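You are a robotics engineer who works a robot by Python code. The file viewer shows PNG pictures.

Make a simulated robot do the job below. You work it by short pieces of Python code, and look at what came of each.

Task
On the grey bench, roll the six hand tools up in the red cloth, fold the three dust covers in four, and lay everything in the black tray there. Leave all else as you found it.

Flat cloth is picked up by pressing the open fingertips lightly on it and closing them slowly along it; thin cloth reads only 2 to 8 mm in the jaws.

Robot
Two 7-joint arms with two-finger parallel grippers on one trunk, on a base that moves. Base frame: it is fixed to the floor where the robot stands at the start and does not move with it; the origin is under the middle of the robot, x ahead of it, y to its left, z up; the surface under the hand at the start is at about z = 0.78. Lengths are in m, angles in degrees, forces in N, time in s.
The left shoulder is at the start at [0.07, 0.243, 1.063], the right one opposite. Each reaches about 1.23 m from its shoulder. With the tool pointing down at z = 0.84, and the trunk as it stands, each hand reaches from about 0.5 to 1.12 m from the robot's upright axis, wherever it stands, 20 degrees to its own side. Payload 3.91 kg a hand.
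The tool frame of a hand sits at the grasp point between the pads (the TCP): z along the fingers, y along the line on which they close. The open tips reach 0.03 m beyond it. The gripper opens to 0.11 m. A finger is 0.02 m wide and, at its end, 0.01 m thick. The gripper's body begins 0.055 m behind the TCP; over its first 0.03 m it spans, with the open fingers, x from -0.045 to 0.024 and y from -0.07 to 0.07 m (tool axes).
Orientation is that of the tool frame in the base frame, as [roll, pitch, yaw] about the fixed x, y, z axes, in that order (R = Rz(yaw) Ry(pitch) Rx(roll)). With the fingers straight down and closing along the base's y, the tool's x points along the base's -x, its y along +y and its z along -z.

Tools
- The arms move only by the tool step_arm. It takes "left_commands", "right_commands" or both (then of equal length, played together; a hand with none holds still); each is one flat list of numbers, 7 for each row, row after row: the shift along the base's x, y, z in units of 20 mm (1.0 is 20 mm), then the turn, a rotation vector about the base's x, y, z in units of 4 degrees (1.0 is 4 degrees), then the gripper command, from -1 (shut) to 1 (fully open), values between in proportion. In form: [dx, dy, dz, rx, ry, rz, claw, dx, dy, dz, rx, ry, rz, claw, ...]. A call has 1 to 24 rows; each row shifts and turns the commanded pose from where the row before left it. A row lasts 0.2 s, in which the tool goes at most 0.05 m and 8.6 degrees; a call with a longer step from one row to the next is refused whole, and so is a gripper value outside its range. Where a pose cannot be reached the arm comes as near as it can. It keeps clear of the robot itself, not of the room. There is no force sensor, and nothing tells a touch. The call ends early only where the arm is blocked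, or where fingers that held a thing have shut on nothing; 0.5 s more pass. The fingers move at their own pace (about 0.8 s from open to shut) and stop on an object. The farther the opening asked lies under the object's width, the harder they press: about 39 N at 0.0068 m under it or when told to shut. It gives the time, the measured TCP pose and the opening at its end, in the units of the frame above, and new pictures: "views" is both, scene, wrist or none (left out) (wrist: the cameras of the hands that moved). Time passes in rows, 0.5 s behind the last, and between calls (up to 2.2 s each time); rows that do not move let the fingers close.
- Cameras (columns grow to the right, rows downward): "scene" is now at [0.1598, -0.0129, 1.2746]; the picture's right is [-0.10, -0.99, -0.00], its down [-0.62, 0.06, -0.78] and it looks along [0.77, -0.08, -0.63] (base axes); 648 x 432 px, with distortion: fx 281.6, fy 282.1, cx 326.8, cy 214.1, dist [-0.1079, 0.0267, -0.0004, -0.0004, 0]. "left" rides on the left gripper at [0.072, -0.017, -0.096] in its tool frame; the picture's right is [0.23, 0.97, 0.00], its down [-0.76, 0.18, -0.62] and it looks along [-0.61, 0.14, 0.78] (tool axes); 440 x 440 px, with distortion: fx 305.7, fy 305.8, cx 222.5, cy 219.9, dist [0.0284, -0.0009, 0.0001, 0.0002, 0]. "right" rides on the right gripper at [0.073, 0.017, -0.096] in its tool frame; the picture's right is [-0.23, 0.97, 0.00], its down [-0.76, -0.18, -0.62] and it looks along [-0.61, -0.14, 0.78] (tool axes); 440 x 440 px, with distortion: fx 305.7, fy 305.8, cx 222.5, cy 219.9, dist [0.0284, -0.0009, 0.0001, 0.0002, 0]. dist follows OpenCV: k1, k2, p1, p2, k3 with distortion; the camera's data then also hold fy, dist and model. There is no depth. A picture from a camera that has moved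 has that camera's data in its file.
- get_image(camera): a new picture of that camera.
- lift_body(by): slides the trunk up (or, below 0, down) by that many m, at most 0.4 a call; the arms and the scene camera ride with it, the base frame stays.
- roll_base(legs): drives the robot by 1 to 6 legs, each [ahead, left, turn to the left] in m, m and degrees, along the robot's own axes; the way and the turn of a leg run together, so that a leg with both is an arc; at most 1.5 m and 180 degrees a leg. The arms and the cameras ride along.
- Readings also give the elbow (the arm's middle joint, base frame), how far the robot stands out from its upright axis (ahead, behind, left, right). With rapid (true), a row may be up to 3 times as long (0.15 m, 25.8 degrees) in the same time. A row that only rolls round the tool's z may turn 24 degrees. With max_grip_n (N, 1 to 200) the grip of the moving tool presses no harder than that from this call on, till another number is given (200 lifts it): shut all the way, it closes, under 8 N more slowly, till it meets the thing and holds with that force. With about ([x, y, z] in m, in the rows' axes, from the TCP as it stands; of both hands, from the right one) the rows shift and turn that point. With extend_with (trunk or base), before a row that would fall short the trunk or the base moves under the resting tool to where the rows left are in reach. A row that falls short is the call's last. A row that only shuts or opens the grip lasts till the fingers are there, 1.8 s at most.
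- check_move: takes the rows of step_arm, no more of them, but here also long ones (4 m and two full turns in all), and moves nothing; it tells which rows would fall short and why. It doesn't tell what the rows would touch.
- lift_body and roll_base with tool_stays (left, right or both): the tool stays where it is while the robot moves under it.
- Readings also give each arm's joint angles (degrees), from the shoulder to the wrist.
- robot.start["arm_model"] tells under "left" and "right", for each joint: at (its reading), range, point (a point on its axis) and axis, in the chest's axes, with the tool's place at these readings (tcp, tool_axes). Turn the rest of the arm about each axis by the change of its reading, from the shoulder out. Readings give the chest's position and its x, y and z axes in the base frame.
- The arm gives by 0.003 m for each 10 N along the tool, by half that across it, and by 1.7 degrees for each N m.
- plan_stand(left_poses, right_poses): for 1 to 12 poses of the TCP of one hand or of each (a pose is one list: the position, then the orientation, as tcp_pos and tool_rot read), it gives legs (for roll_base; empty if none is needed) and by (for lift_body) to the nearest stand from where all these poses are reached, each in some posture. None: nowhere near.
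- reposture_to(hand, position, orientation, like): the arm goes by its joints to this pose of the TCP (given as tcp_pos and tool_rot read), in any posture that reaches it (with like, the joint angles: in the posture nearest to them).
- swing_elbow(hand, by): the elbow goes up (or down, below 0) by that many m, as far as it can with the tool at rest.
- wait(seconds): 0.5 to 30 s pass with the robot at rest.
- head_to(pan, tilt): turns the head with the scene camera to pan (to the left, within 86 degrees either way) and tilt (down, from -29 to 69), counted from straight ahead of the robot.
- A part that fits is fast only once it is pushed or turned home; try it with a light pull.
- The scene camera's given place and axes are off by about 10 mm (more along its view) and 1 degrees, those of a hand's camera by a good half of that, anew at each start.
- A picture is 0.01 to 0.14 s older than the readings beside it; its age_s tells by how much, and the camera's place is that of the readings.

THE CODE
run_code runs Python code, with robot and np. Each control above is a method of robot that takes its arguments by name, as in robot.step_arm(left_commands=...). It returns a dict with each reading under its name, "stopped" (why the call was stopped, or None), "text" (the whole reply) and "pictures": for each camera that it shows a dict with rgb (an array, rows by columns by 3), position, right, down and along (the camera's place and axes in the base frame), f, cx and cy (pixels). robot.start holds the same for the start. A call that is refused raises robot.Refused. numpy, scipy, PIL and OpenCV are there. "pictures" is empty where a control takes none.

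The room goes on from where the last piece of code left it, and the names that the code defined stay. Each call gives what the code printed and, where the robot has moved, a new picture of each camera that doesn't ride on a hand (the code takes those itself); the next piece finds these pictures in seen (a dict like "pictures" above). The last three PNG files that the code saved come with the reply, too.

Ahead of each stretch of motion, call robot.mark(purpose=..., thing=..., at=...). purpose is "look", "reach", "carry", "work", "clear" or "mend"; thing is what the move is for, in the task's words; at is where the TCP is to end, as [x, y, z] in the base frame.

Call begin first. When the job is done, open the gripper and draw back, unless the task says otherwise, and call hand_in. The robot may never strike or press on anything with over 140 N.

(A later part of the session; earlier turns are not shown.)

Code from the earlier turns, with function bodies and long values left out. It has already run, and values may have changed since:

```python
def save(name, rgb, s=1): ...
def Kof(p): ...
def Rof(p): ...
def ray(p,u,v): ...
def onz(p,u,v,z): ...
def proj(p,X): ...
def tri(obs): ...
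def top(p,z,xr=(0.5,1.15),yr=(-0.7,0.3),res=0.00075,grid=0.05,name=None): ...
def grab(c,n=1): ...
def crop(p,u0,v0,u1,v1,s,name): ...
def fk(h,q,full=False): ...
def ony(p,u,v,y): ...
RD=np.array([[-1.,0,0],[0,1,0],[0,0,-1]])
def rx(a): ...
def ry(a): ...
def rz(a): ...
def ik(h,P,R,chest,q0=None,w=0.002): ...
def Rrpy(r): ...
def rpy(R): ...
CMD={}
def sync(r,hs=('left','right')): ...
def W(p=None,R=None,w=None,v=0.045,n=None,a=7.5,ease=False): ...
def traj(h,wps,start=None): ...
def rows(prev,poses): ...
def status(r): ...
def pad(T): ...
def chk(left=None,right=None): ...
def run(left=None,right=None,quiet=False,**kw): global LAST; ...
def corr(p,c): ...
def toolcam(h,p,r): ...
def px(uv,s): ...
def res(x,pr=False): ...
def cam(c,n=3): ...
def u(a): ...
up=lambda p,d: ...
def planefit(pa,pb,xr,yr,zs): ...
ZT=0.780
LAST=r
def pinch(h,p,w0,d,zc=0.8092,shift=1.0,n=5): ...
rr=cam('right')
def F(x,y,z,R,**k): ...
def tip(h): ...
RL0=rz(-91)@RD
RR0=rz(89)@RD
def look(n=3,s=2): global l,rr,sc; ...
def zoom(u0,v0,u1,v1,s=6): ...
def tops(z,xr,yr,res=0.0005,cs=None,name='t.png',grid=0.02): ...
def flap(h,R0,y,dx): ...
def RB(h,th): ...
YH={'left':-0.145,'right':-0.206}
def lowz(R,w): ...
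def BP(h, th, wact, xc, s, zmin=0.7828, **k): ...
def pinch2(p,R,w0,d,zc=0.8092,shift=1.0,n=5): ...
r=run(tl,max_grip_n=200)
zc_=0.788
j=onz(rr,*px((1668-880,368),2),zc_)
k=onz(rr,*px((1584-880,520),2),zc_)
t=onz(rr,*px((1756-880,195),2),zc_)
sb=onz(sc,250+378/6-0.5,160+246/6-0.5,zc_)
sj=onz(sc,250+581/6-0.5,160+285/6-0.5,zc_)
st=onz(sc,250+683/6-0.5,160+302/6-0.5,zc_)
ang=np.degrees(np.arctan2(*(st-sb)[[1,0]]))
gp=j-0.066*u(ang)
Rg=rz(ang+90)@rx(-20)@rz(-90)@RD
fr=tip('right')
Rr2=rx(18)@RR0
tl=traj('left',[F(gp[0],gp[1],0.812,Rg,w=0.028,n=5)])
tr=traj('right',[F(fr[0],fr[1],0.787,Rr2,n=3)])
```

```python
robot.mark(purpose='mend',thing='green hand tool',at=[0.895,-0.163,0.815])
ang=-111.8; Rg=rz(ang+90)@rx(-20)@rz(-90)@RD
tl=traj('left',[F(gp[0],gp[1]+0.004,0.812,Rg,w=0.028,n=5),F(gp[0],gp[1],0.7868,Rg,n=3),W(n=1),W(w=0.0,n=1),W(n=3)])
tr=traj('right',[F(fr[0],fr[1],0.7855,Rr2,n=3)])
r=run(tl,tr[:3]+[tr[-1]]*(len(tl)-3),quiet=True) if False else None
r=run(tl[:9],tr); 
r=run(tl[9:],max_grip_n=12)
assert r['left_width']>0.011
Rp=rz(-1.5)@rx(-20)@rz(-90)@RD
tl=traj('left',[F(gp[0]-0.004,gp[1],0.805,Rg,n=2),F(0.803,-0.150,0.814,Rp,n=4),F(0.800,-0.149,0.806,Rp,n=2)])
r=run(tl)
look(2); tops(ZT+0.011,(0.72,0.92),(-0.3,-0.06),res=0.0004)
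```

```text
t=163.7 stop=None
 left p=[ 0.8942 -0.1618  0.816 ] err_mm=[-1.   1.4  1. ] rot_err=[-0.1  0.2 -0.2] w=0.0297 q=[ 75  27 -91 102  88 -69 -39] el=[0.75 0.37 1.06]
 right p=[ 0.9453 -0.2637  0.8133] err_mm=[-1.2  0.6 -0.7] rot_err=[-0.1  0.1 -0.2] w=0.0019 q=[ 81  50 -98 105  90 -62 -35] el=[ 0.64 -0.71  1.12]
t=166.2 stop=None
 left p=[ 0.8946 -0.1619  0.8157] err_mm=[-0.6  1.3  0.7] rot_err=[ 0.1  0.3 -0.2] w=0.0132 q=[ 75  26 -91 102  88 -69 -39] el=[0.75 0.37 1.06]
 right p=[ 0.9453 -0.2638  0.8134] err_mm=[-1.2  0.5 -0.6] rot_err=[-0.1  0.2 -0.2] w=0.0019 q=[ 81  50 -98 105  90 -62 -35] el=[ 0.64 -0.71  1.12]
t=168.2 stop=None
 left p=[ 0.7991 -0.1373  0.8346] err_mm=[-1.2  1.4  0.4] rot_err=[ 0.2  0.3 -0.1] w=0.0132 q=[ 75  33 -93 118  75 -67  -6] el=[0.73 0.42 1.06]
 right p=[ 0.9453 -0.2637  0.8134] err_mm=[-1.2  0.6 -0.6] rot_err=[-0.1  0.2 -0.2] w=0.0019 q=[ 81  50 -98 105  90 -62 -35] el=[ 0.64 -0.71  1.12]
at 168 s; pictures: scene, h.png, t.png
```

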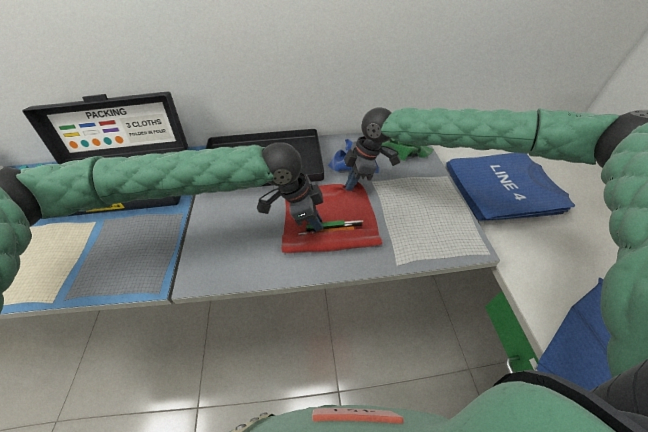

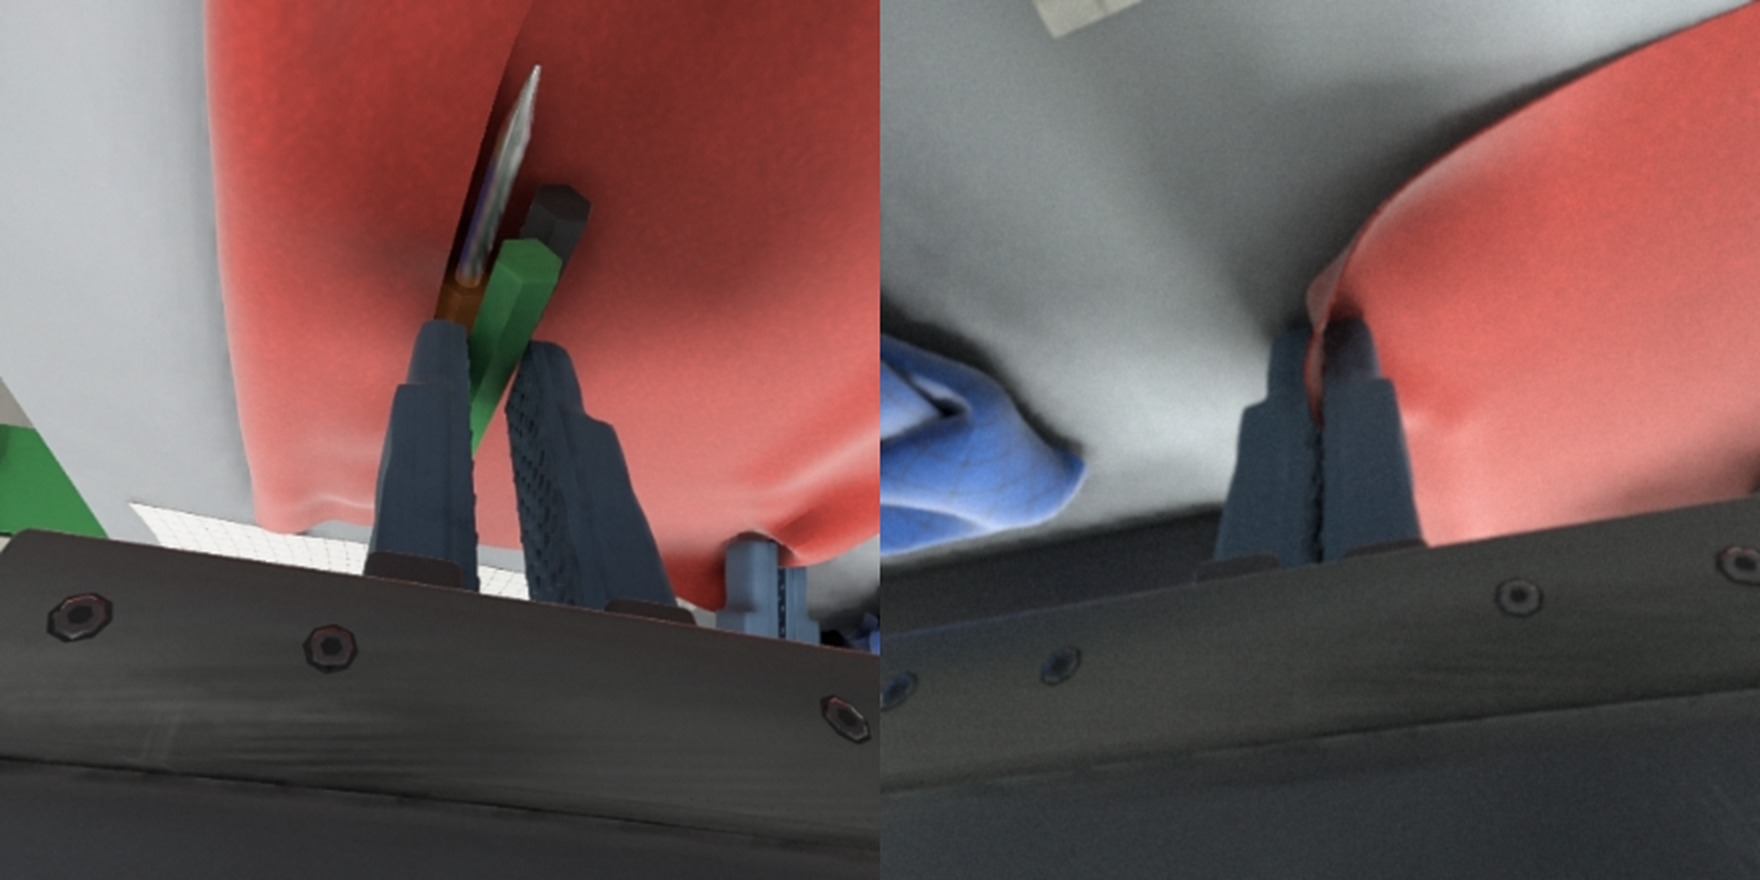

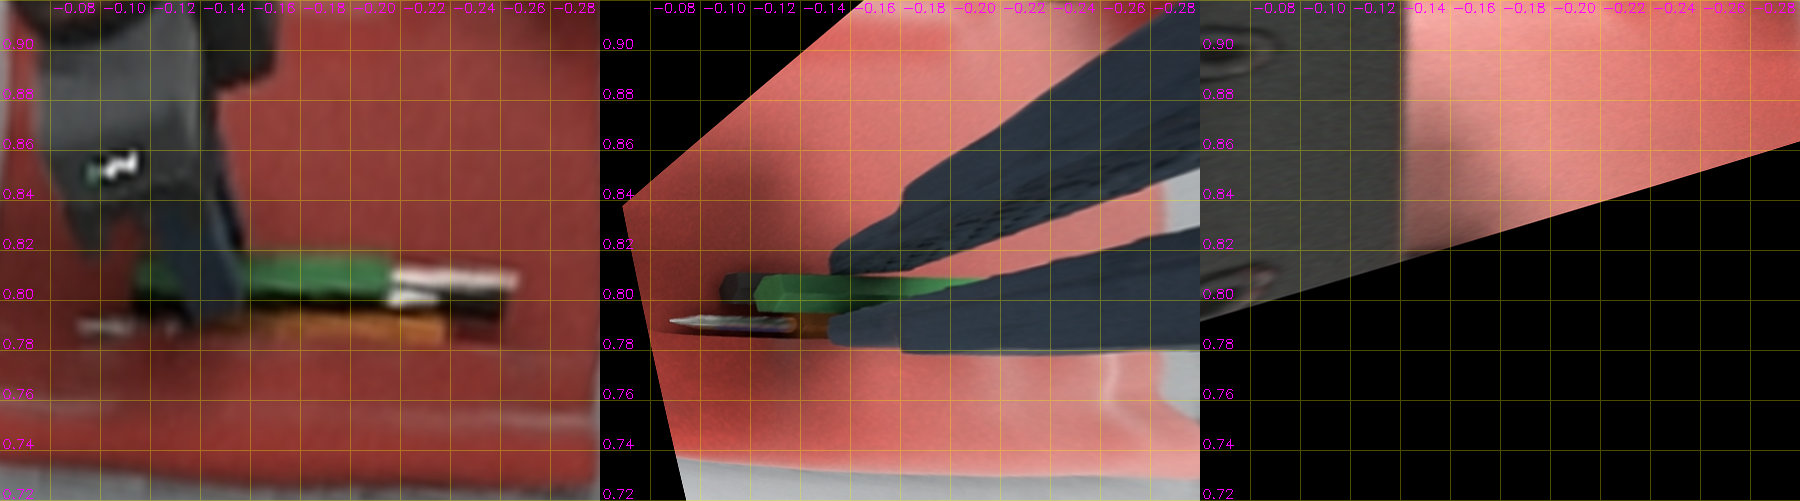

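```python
robot.mark(purpose='carry',thing='green hand tool',at=[0.798,-0.139,0.828])
Rp=rz(-2)@rx(-20)@rz(-90)@RD
tl=traj('left',[F(0.7983,-0.149,0.7992,Rp,n=3),W(n=1),W(w=0.019,n=1),W(n=3),F(0.7983,-0.145,0.822,Rp,n=3),W([0.93,-0.097,0.846],RL0,0.03,n=5),W([0.949,-0.092,0.828],n=2)])
tr=traj('right',[W(n=11),F(fr[0],fr[1],0.784,RR0,n=5)])
r=run(tl,tr)
look(2); zoom(250,160,430,300); tops(ZT+0.001,(0.72,1.0),(-0.34,-0.0),res=0.00055)
```

```text
t=172.6 stop=None
 left p=[ 0.9483 -0.0909  0.8283] err_mm=[-0.7  1.1  0.3] rot_err=[-0.1  0.  -0.3] w=0.0313 q=[ 82  26 -97  99  81 -80 -18] el=[0.76 0.37 1.11]
 right p=[ 0.946  -0.2545  0.8136] err_mm=[-0.5  0.5 -0.4] rot_err=[ 0.2 -0.  -0. ] w=0.0019 q=[  86   44 -103  105   82  -75  -26] el=[ 0.69 -0.67  1.14]
at 173 s; pictures: scene, h.png, z.png, t.png
```

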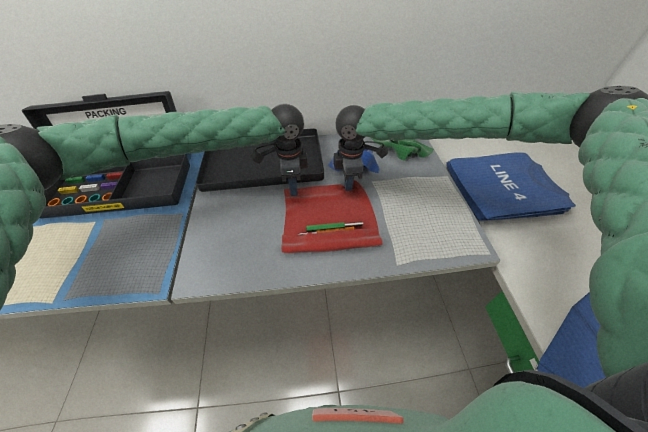

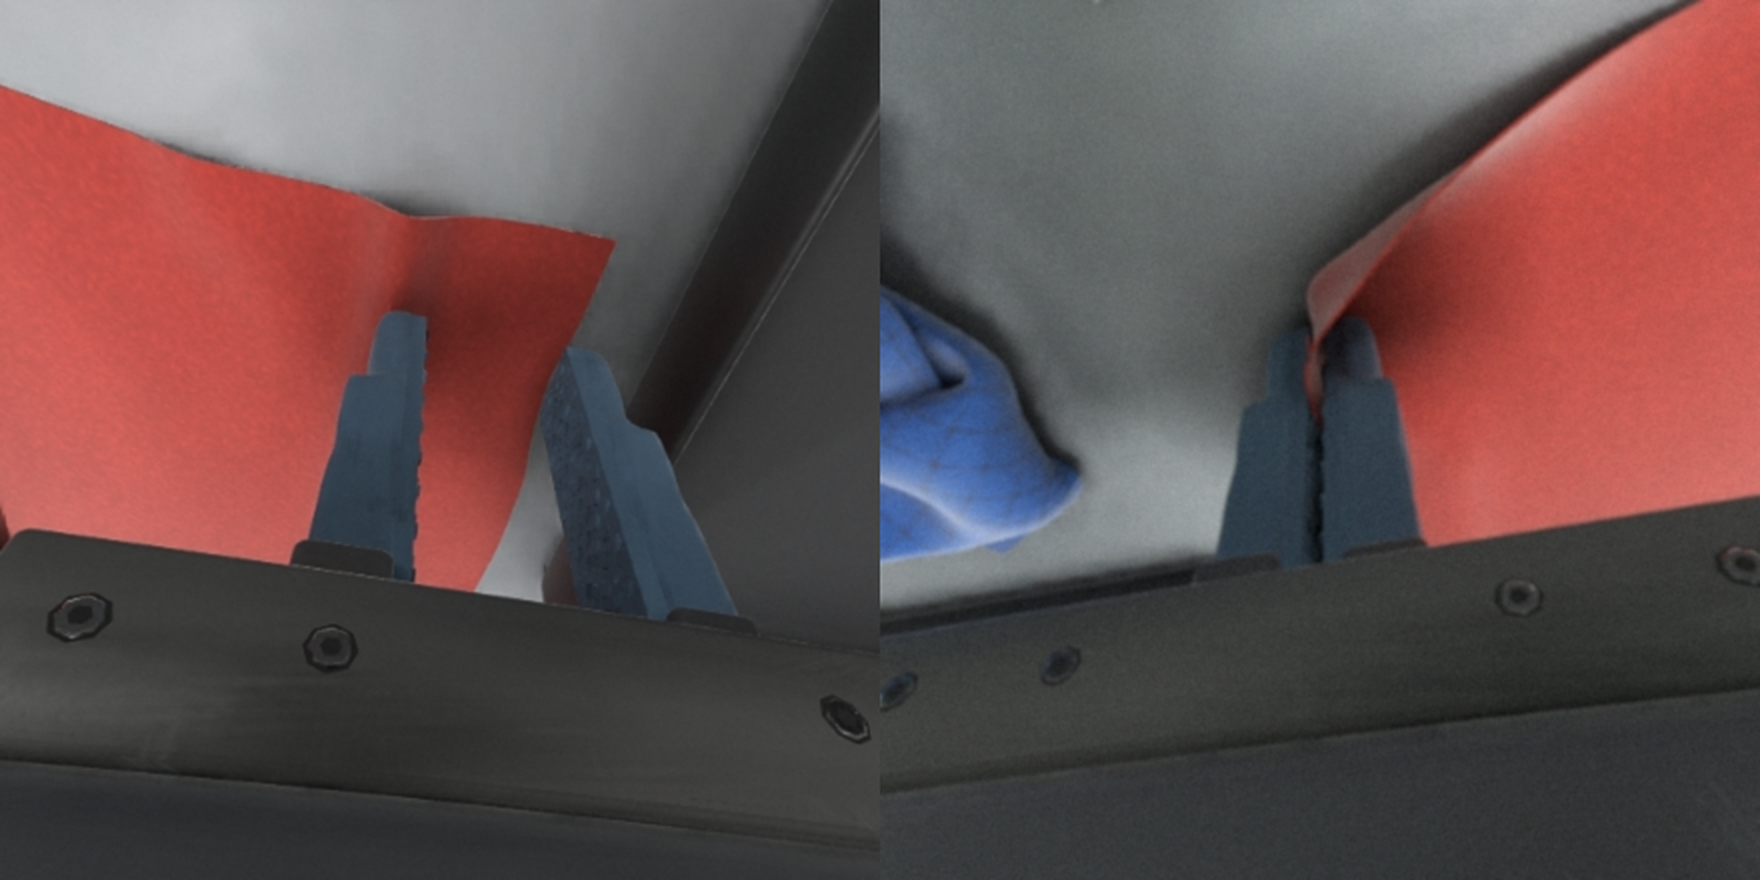

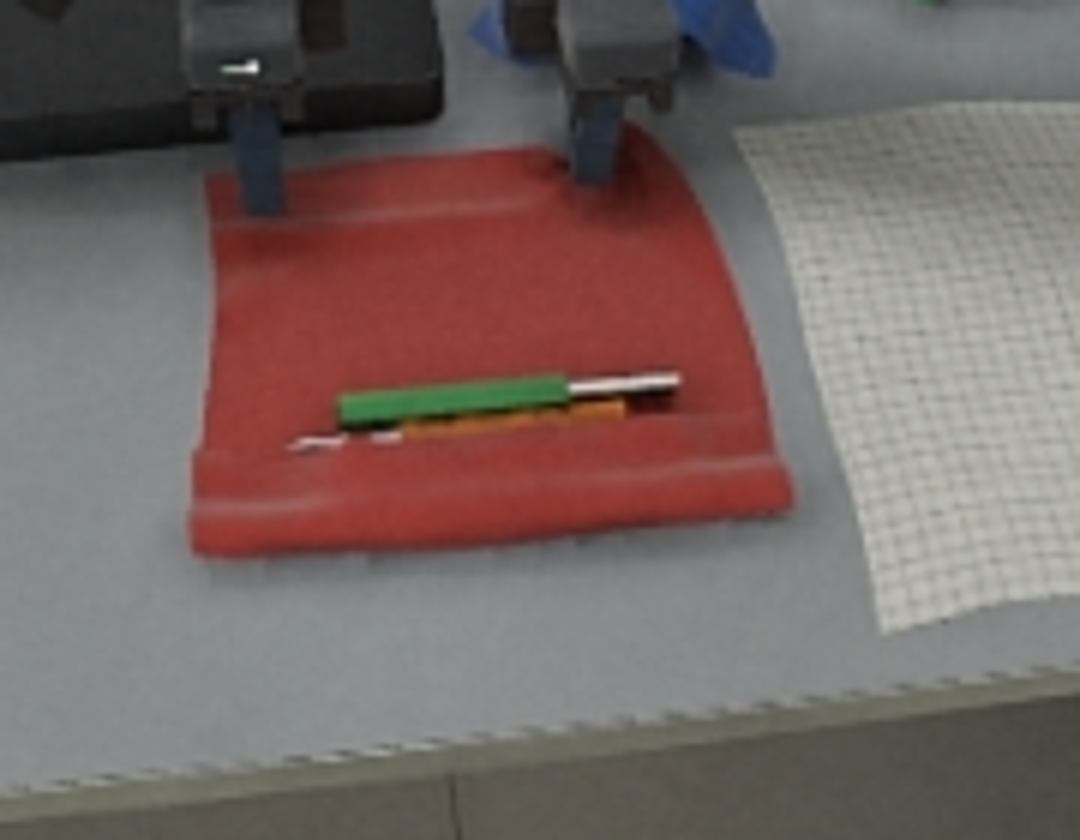

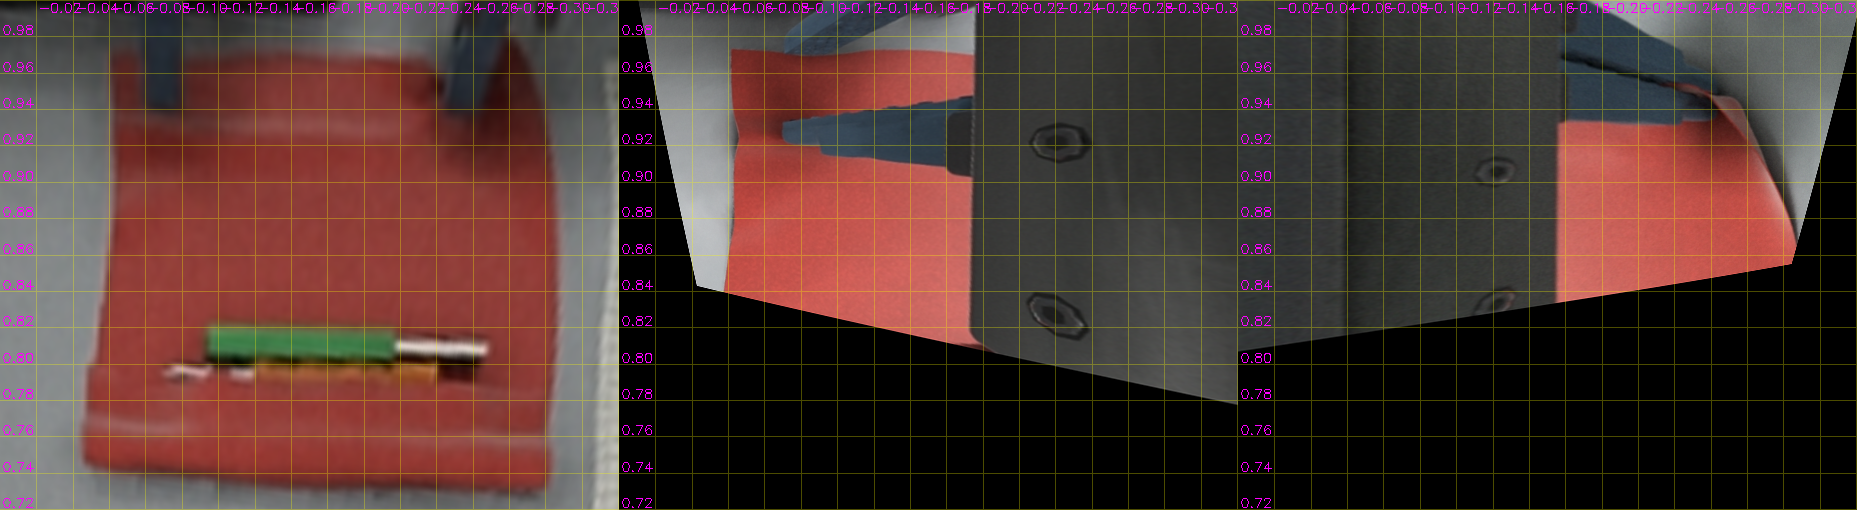

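```python
robot.mark(purpose='reach',thing='red cloth, far edge',at=[0.931,-0.092,0.81])
p=np.array([0.9485,-0.092,0.8092])
tl=traj('left',[W(up(p,0.006),n=2),W(p,n=1),W(p+[-0.0015,0,0],n=1),W(p+[-0.0165,0,0],w=0.006,n=5),W(p+[-0.0185,0,0],w=0.0,n=1),W(n=2)])
r=run(tl,max_grip_n=200)
look(2); zoom(250,160,430,300)
```

```text
t=175.1 stop=None
 left p=[ 0.9306 -0.0906  0.8114] err_mm=[0.6 1.4 2.2] rot_err=[-0.1 -0.1 -0.3] w=0.0019 q=[ 81  27 -98 101  79 -80 -16] el=[0.76 0.38 1.1 ]
 right p=[ 0.9459 -0.2545  0.8135] err_mm=[-0.6  0.5 -0.5] rot_err=[ 0.2 -0.  -0. ] w=0.0019 q=[  86   44 -103  105   82  -75  -26] el=[ 0.69 -0.67  1.14]
at 175 s; pictures: scene, h.png, z.png
```

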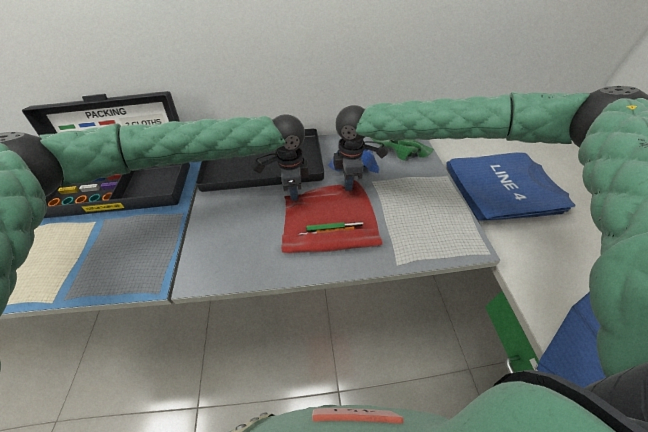

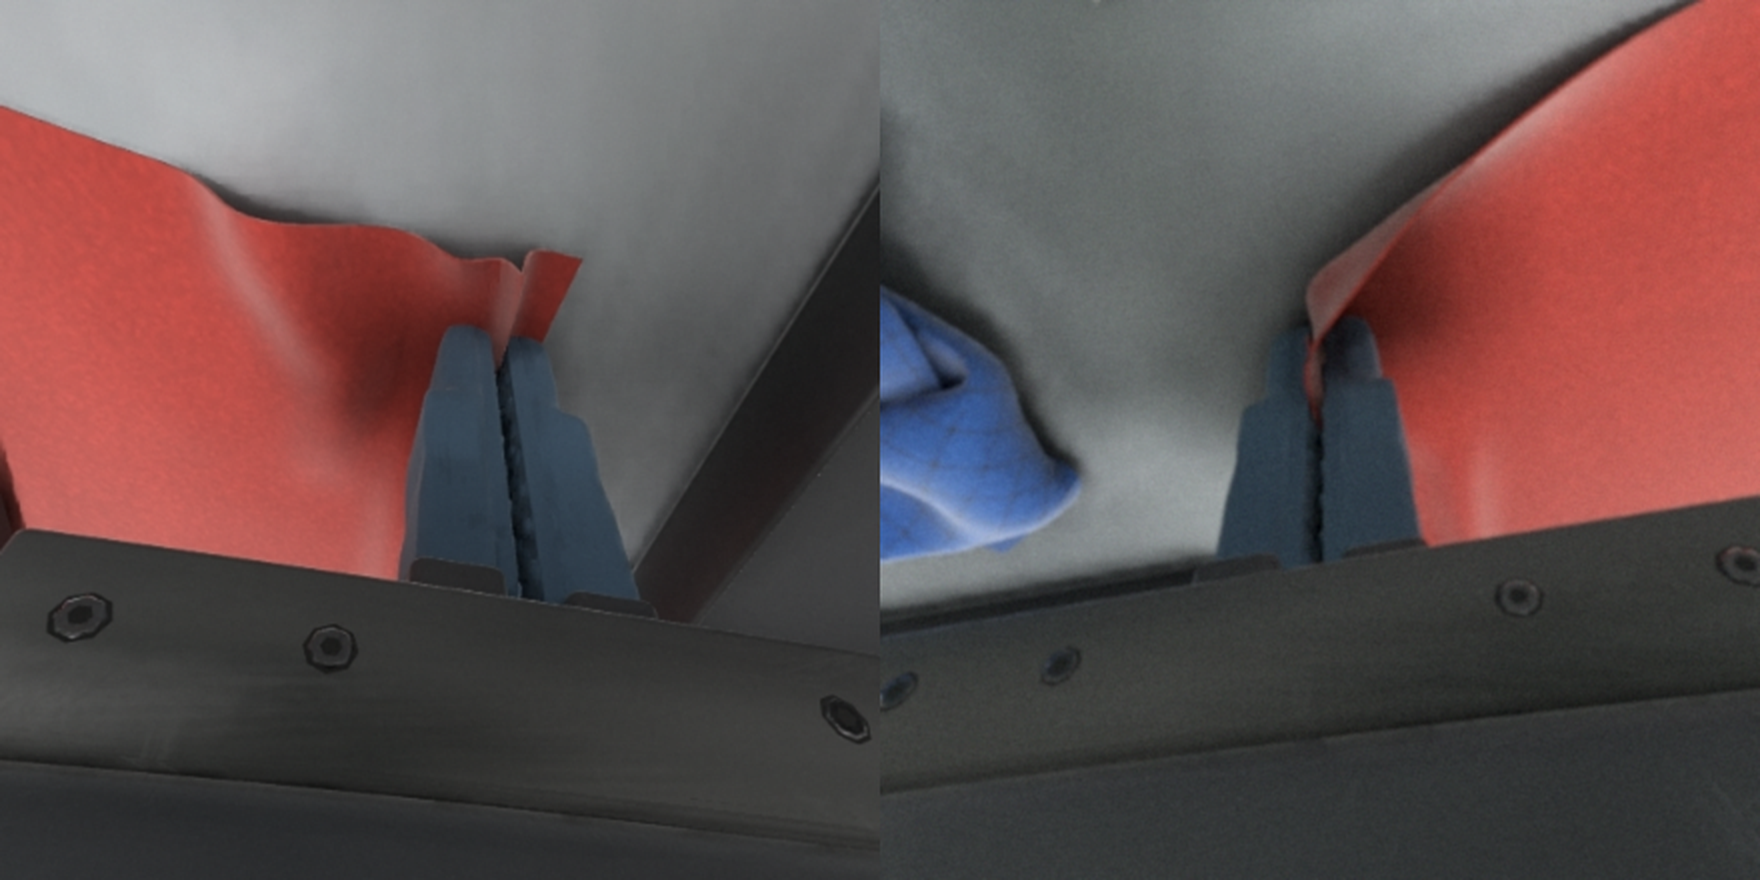

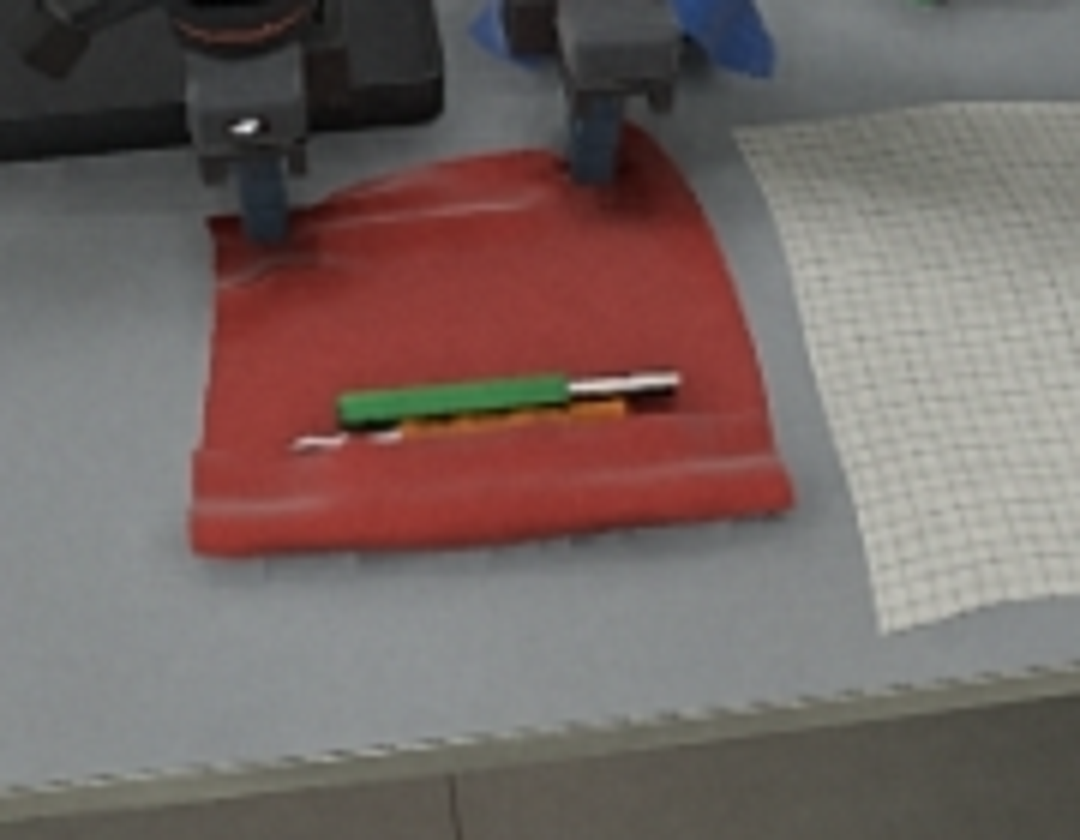

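```python
robot.mark(purpose='work',thing='red cloth, rolling',at=[0.695,-0.09,0.83])
path=[(0.05,0.800,0,2),(0.2,0.828,-5,2),(0.45,0.850,-15,3),(0.7,0.845,-25,3),(0.88,0.826,-32,2),(1.0,0.808,-35,2)]
tl=traj('left',[F(0.930+(0.712-0.930)*s,-0.092+0.006*s,z,ry(a)@RL0,n=n) for s,z,a,n in path])
tr=traj('right',[F(0.946+(0.692-0.946)*s,-0.255+0.006*s,z+0.002,ry(a)@RR0,n=n) for s,z,a,n in path])
chk(tl,tr)
r=run(tl,tr)
look(2); zoom(250,160,430,300); tops(ZT+0.008,(0.64,0.9),(-0.34,-0.0),res=0.00055)
```

```text
right hand would fall short: row 12, 13, 14 (row 12: joint 4 at its end (1 is at the shoulder); short by 0.015 m and 2.0 degrees; the last pose is in reach with the trunk moved by 0.1 m; with extend_with the robot looks for a place from which the rows are in reach)
t=178.2 stop=None
 left p=[ 0.7216 -0.0858  0.8522] err_mm=[26.8  0.2 19.6] rot_err=[ 0.2  3.1 -0. ] w=0.0019 q=[  83   28 -107  137   40  -93   22] el=[0.76 0.39 1.11]
 right p=[ 0.7196 -0.2498  0.8585] err_mm=[44.8 -0.8 23.9] rot_err=[ 0.   4.9 -0.1] w=0.0019 q=[  83   54 -109  145   37  -83   10] el=[ 0.61 -0.74  1.13]
at 178 s; pictures: scene, h.png, z.png, t.png
```

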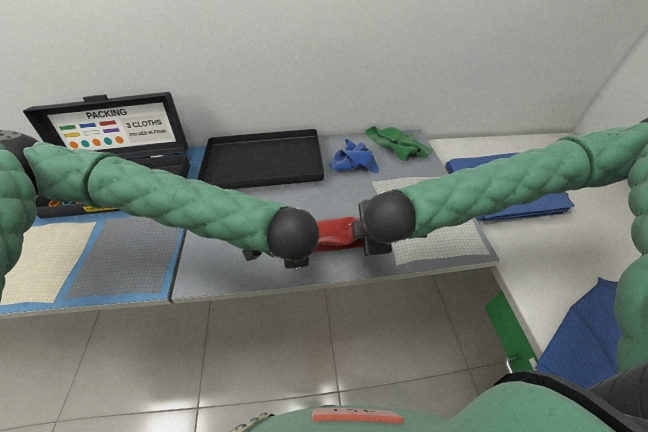

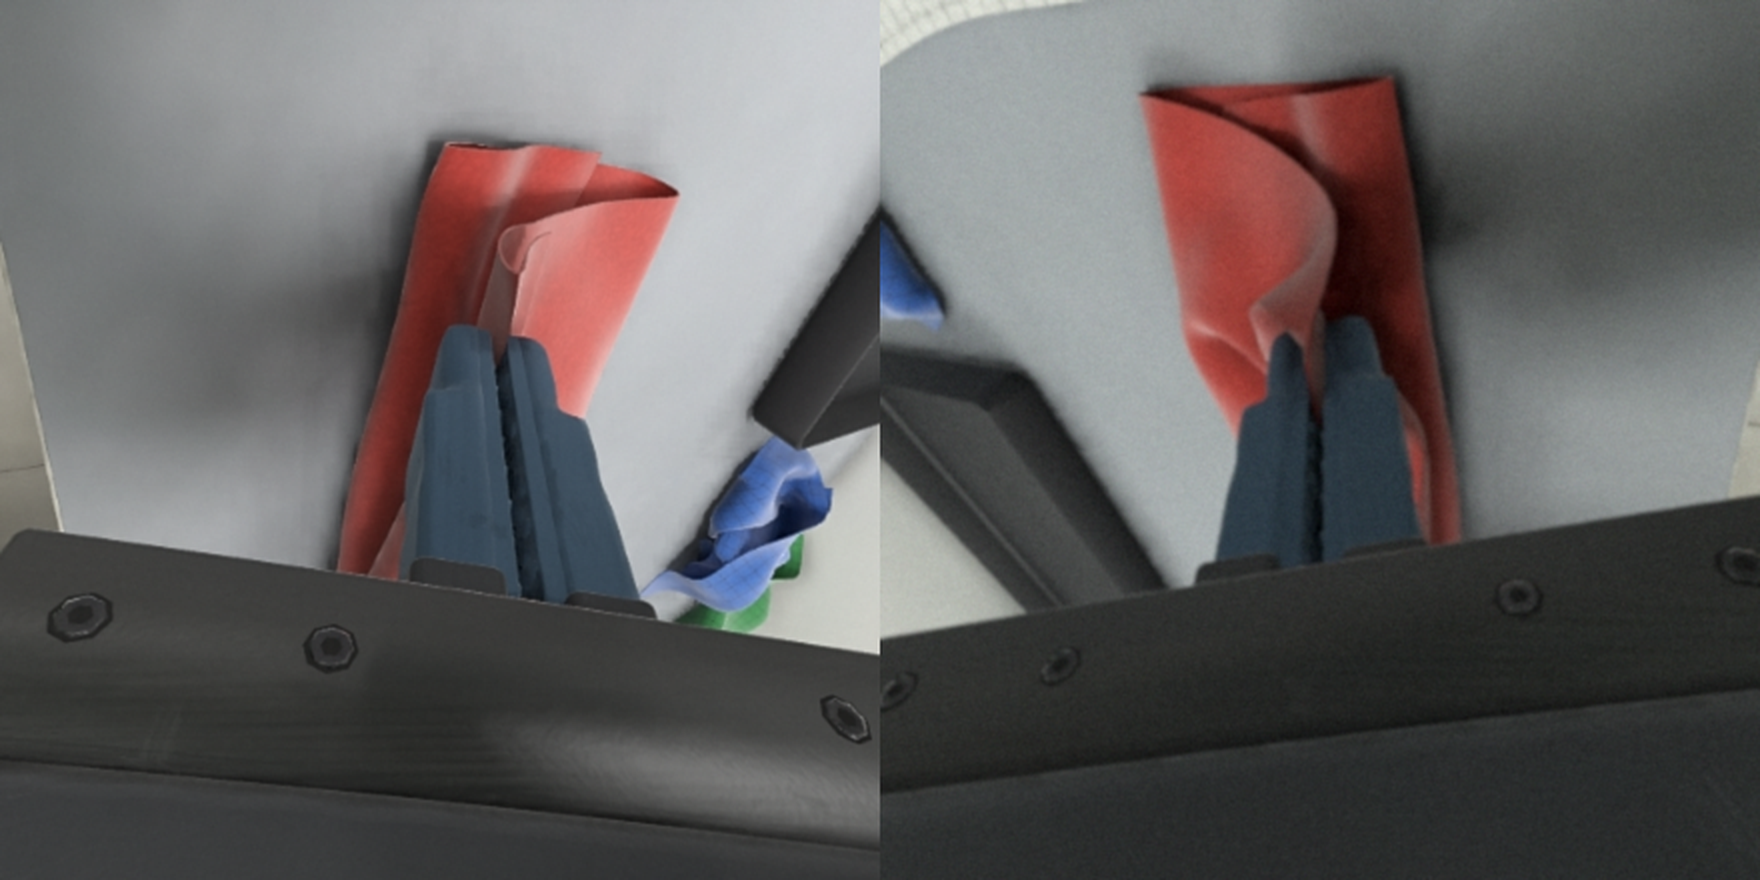

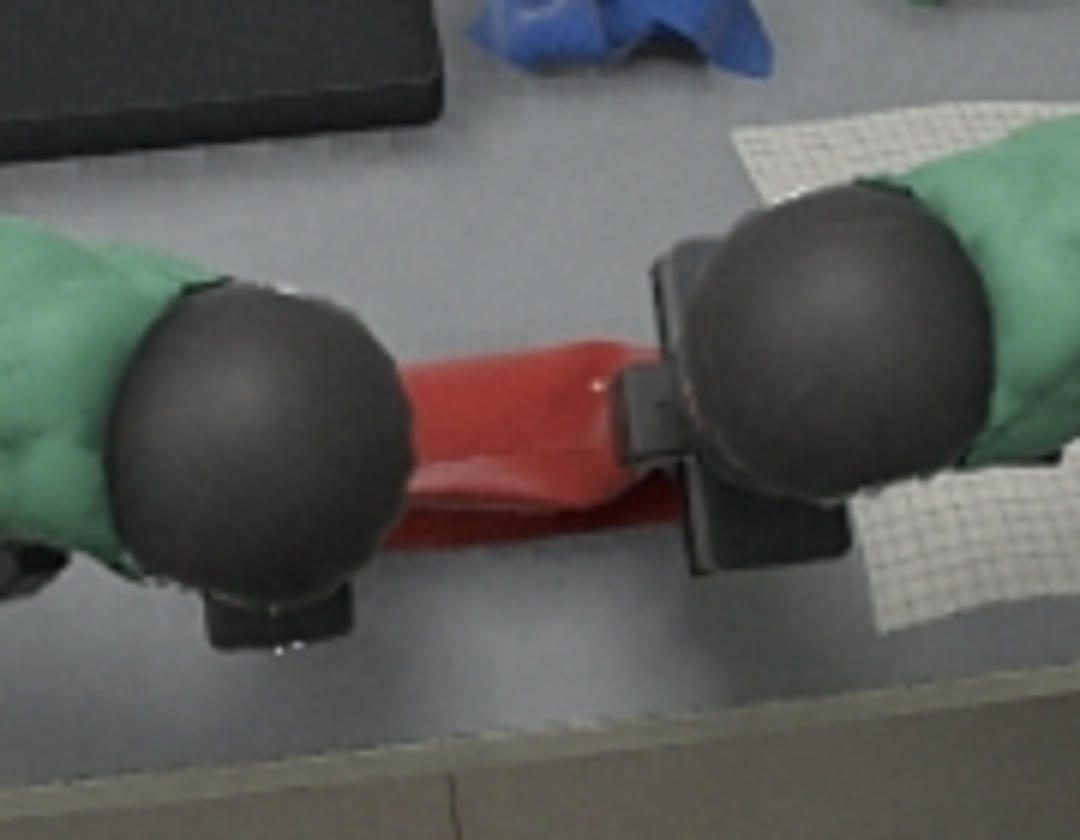

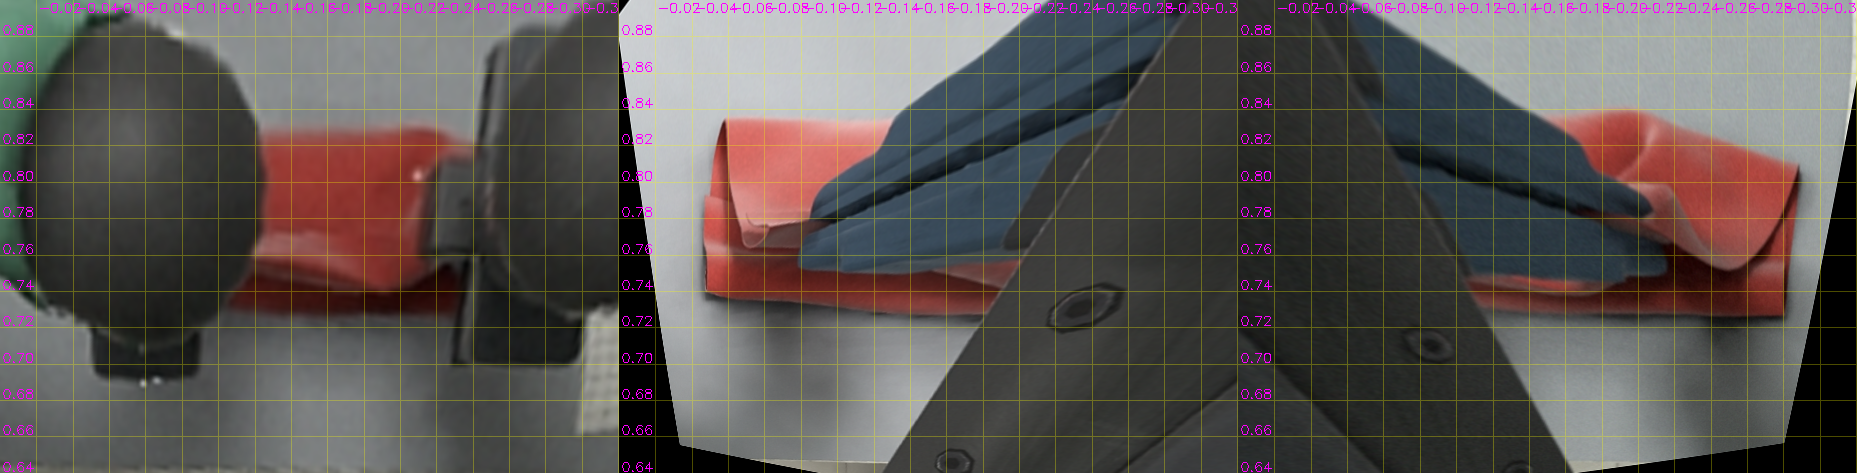

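```python
print(LAST['text'][-500:])
sync(LAST)
for h in YH: print(h,tip(h).round(4))
_run0=run
def run(left=None,right=None,quiet=False,check=True,**kw):
    global LAST
    T,n=pad({h:v for h,v in (('left',left),('right',right)) if v})
    if check:
        k=int(np.ceil(n/24)); idx=list(range(n-1,-1,-k))[::-1]
        c=robot.check_move(**{h+'_commands':rows(CMD[h],[T[h][i] for i in idx]) for h in T})
        if 'every row is in reach' not in c['text']: raise RuntimeError('NOT RUN: '+c['text'])
    k=int(np.ceil(n/24)); m=int(np.ceil(n/k))
    for i in range(0,n,m):
        a={h+'_commands':rows(CMD[h],T[h][i:i+m]) for h in T}
        r=robot.step_arm(**a,**kw); LAST=r
        for h in T: CMD[h]=T[h][i:i+m][-1]
        far=max(np.linalg.norm(np.array(r[h+'_tcp_pos'])-CMD[h][0]) for h in T)
        if r['stopped'] or far>0.012:
            print('STOPPED',r['text']); sync(r,list(T)); raise RuntimeError('stopped: '+str(r['stopped']))
    if not quiet: status(r)
    return r
tl=traj('left',[F(0.722,-0.086,0.815,ry(-25)@RL0,n=2),F(0.710,-0.086,0.804,ry(-22)@RL0,n=2)])
tr=traj('right',[F(0.712,-0.249,0.818,ry(-15)@RR0,n=2),F(0.690,-0.249,0.803,ry(-12)@RR0,n=2)])
chk(tl,tr)
```

```text
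12 (row 12: joint 4 at its end (1 is at the shoulder); short by 0.015 m and 2.0 degrees)
left joints allow a turn about the tool's z of: [230.0, -190.0]
right joints allow a turn about the tool's z of: [260.0, -200.0]
trunk travel left (down, up): [-0.629, 0.311]
robot x, y, heading: [0.1963, -0.0805, 0.1]
stands out: [0.66, 0.27, 0.55, 0.75]
chest position: [0.2085, -0.083, 1.1836]
chest axes: [[1.0, 0.0032, -0.0084], [-0.0031, 1.0, 0.0016], [0.0084, -0.0015, 1.0]]
head pan, tilt: [-8.1, 47.9]
left [ 0.7375 -0.0857  0.8267]
right [ 0.7346 -0.2498  0.8325]
every row is in reach
at 178 s; pictures: scene
```

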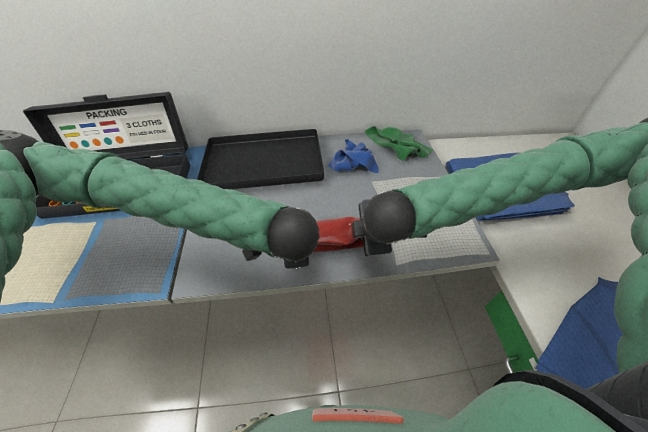

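```python
print(LAST['text'][600:1100])
r=run(tl,tr)
look(2); zoom(250,160,430,300); tops(ZT+0.008,(0.64,0.9),(-0.34,-0.0),res=0.00055)
```

```text
s z of: [230.0, -190.0]
right joints allow a turn about the tool's z of: [260.0, -200.0]
trunk travel left (down, up): [-0.629, 0.311]
robot x, y, heading: [0.1963, -0.0805, 0.1]
stands out: [0.66, 0.27, 0.55, 0.75]
chest position: [0.2085, -0.083, 1.1836]
chest axes: [[1.0, 0.0032, -0.0084], [-0.0031, 1.0, 0.0016], [0.0084, -0.0015, 1.0]]
head pan, tilt: [-8.1, 47.9]
t=179.4 stop=None
 left p=[ 0.6993 -0.0856  0.8317] err_mm=[ 0.5  0.4 -0.1] rot_err=[ 0.  -0.2  0.1] w=0.0019 q=[  80   29 -106  136   48  -90   20] el=[0.75 0.39 1.09]
 right p=[ 0.6837 -0.2486  0.8327] err_mm=[-0.1  0.4  0.4] rot_err=[ 0.2  0.2 -0. ] w=0.0019 q=[  84   53 -109  142   56  -80    5] el=[ 0.62 -0.74  1.13]
at 179 s; pictures: scene, h.png, z.png, t.png
```

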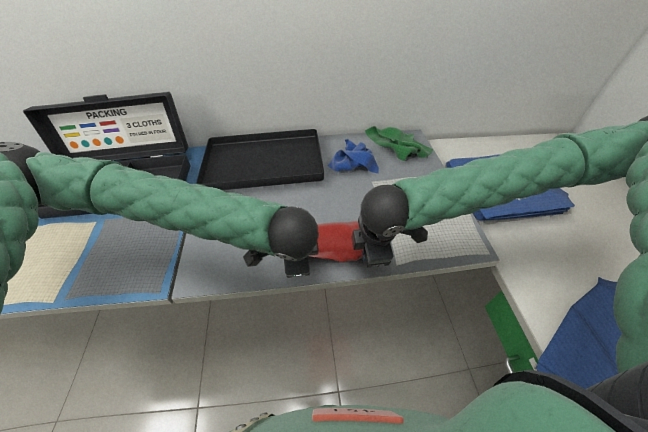

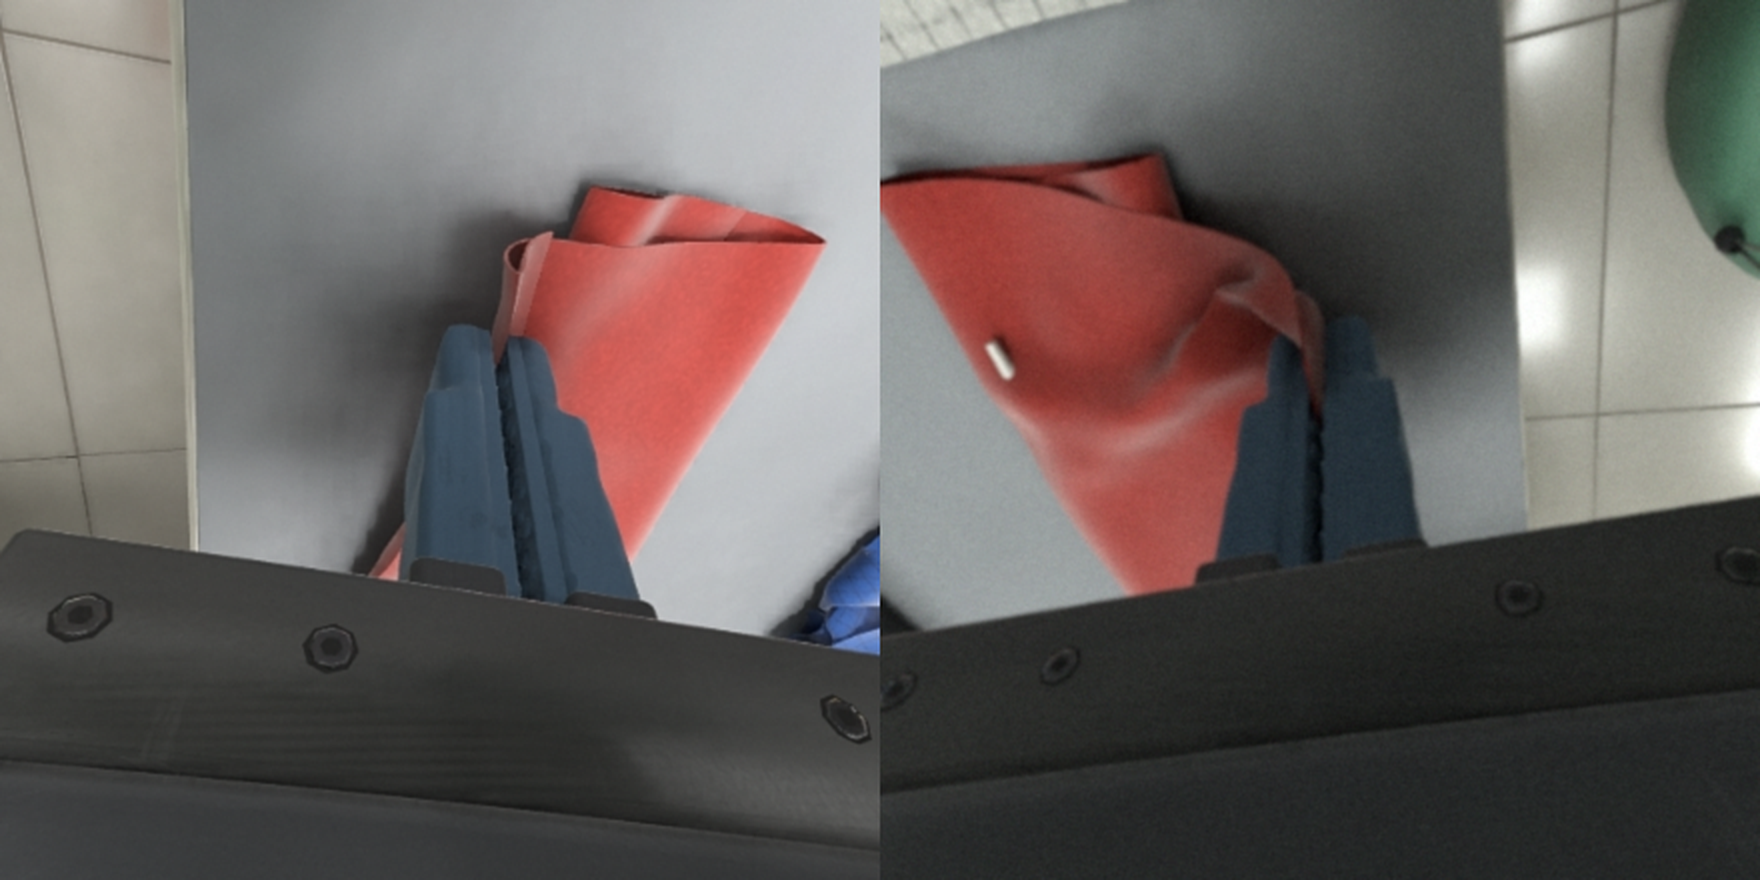

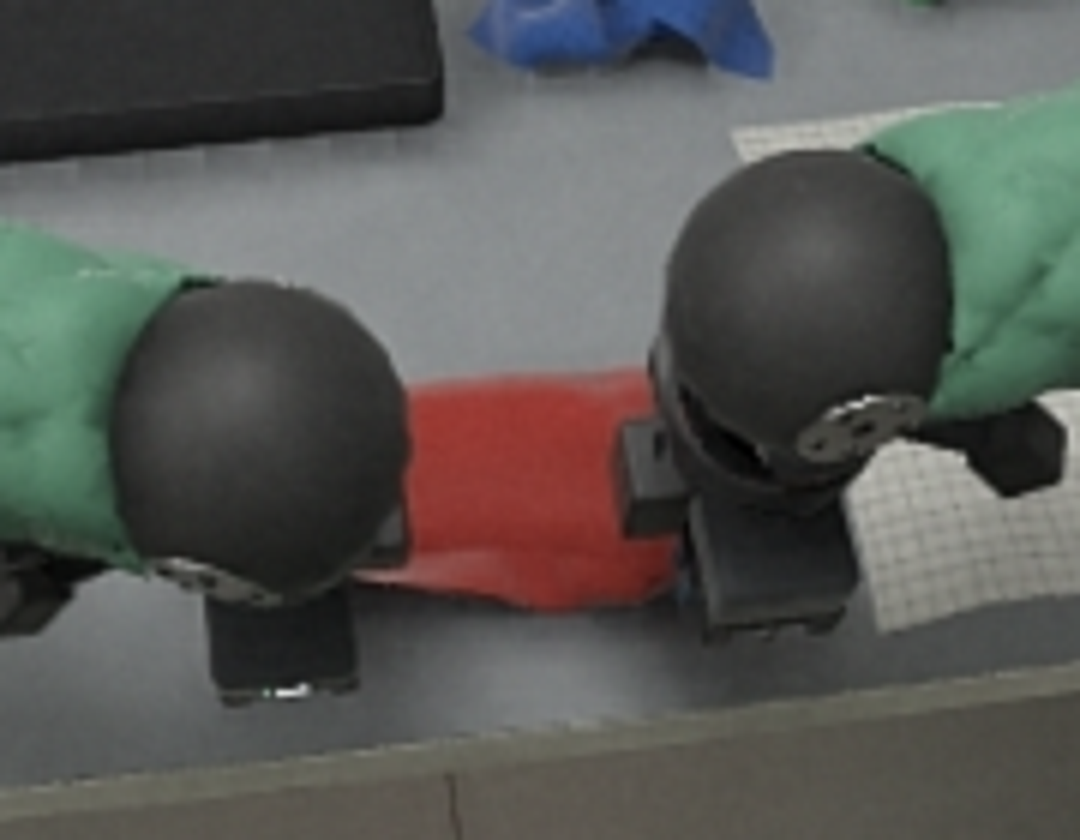

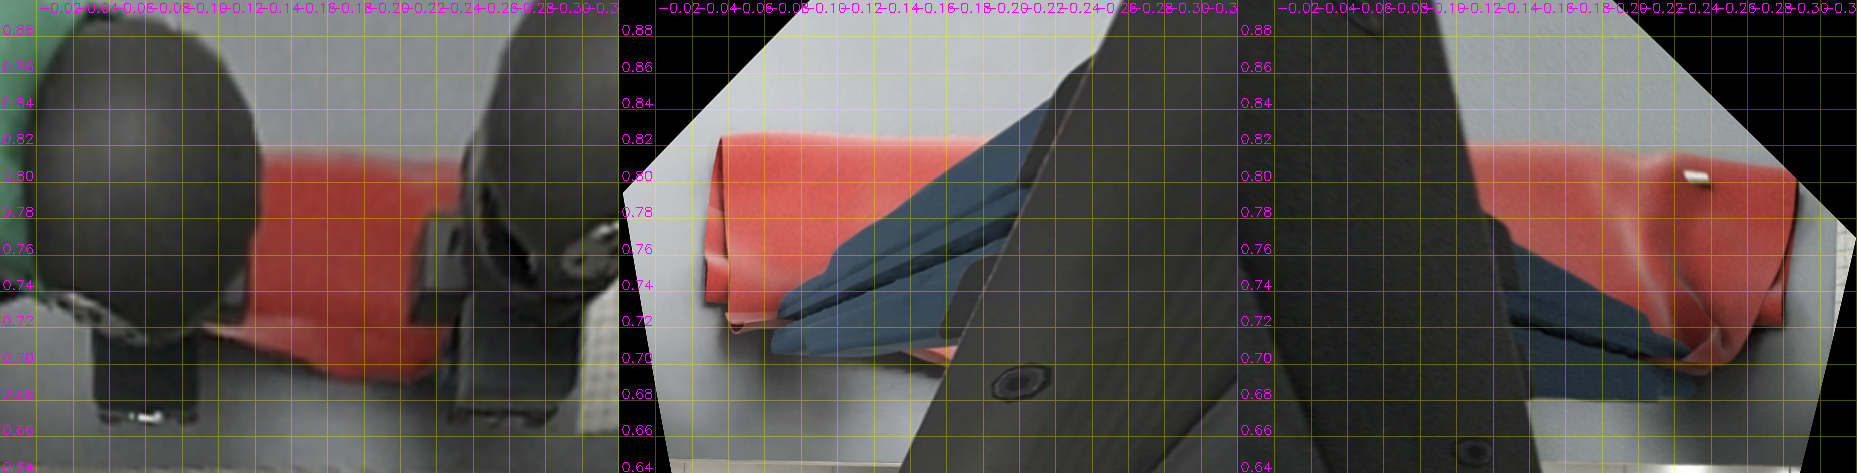

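```python
robot.mark(purpose='work',thing='red cloth, rolling',at=[0.68,-0.086,0.82])
tl=traj('left',[F(0.693,-0.085,0.793,ry(-25)@RL0,n=3),W(n=1),F(0.690,-0.085,0.797,ry(-25)@RL0,w=0.016,n=1),W(n=1),F(0.684,-0.085,0.822,ry(-15)@RL0,n=3)])
tr=traj('right',[F(0.689,-0.253,0.792,ry(-12)@RR0,n=3),W(n=1),F(0.686,-0.253,0.794,ry(-12)@RR0,w=0.016,n=1),W(n=1),F(0.676,-0.258,0.822,ry(-4)@RR0,n=3)])
r=run(tl,tr,quiet=True)
robot.mark(purpose='reach',thing='tool roll',at=[0.772,-0.135,0.86])
T={h:traj(h,[F(0.772,YH[h],0.835,RB(h,0),w=0.104,n=6)]) for h in YH}
r=run(**T)
look(2); zoom(250,160,430,300); tops(ZT+0.008,(0.64,0.9),(-0.34,-0.0),res=0.00055)
```

```text
t=185.0 stop=None
 left p=[ 0.7726 -0.1351  0.8624] err_mm=[ 0.6 -0.4 -0.8] rot_err=[-0.1 -0.   0.2] w=0.1037 q=[ 77  33 -93 123  75 -68  -1] el=[0.73 0.43 1.08]
 right p=[ 0.7716 -0.216   0.863 ] err_mm=[-0.4  0.3 -0.2] rot_err=[ 0.1  0.2 -0.1] w=0.1040 q=[  84   55 -100  129   82  -61  -15] el=[ 0.61 -0.75  1.14]
at 185 s; pictures: scene, h.png, z.png, t.png
```

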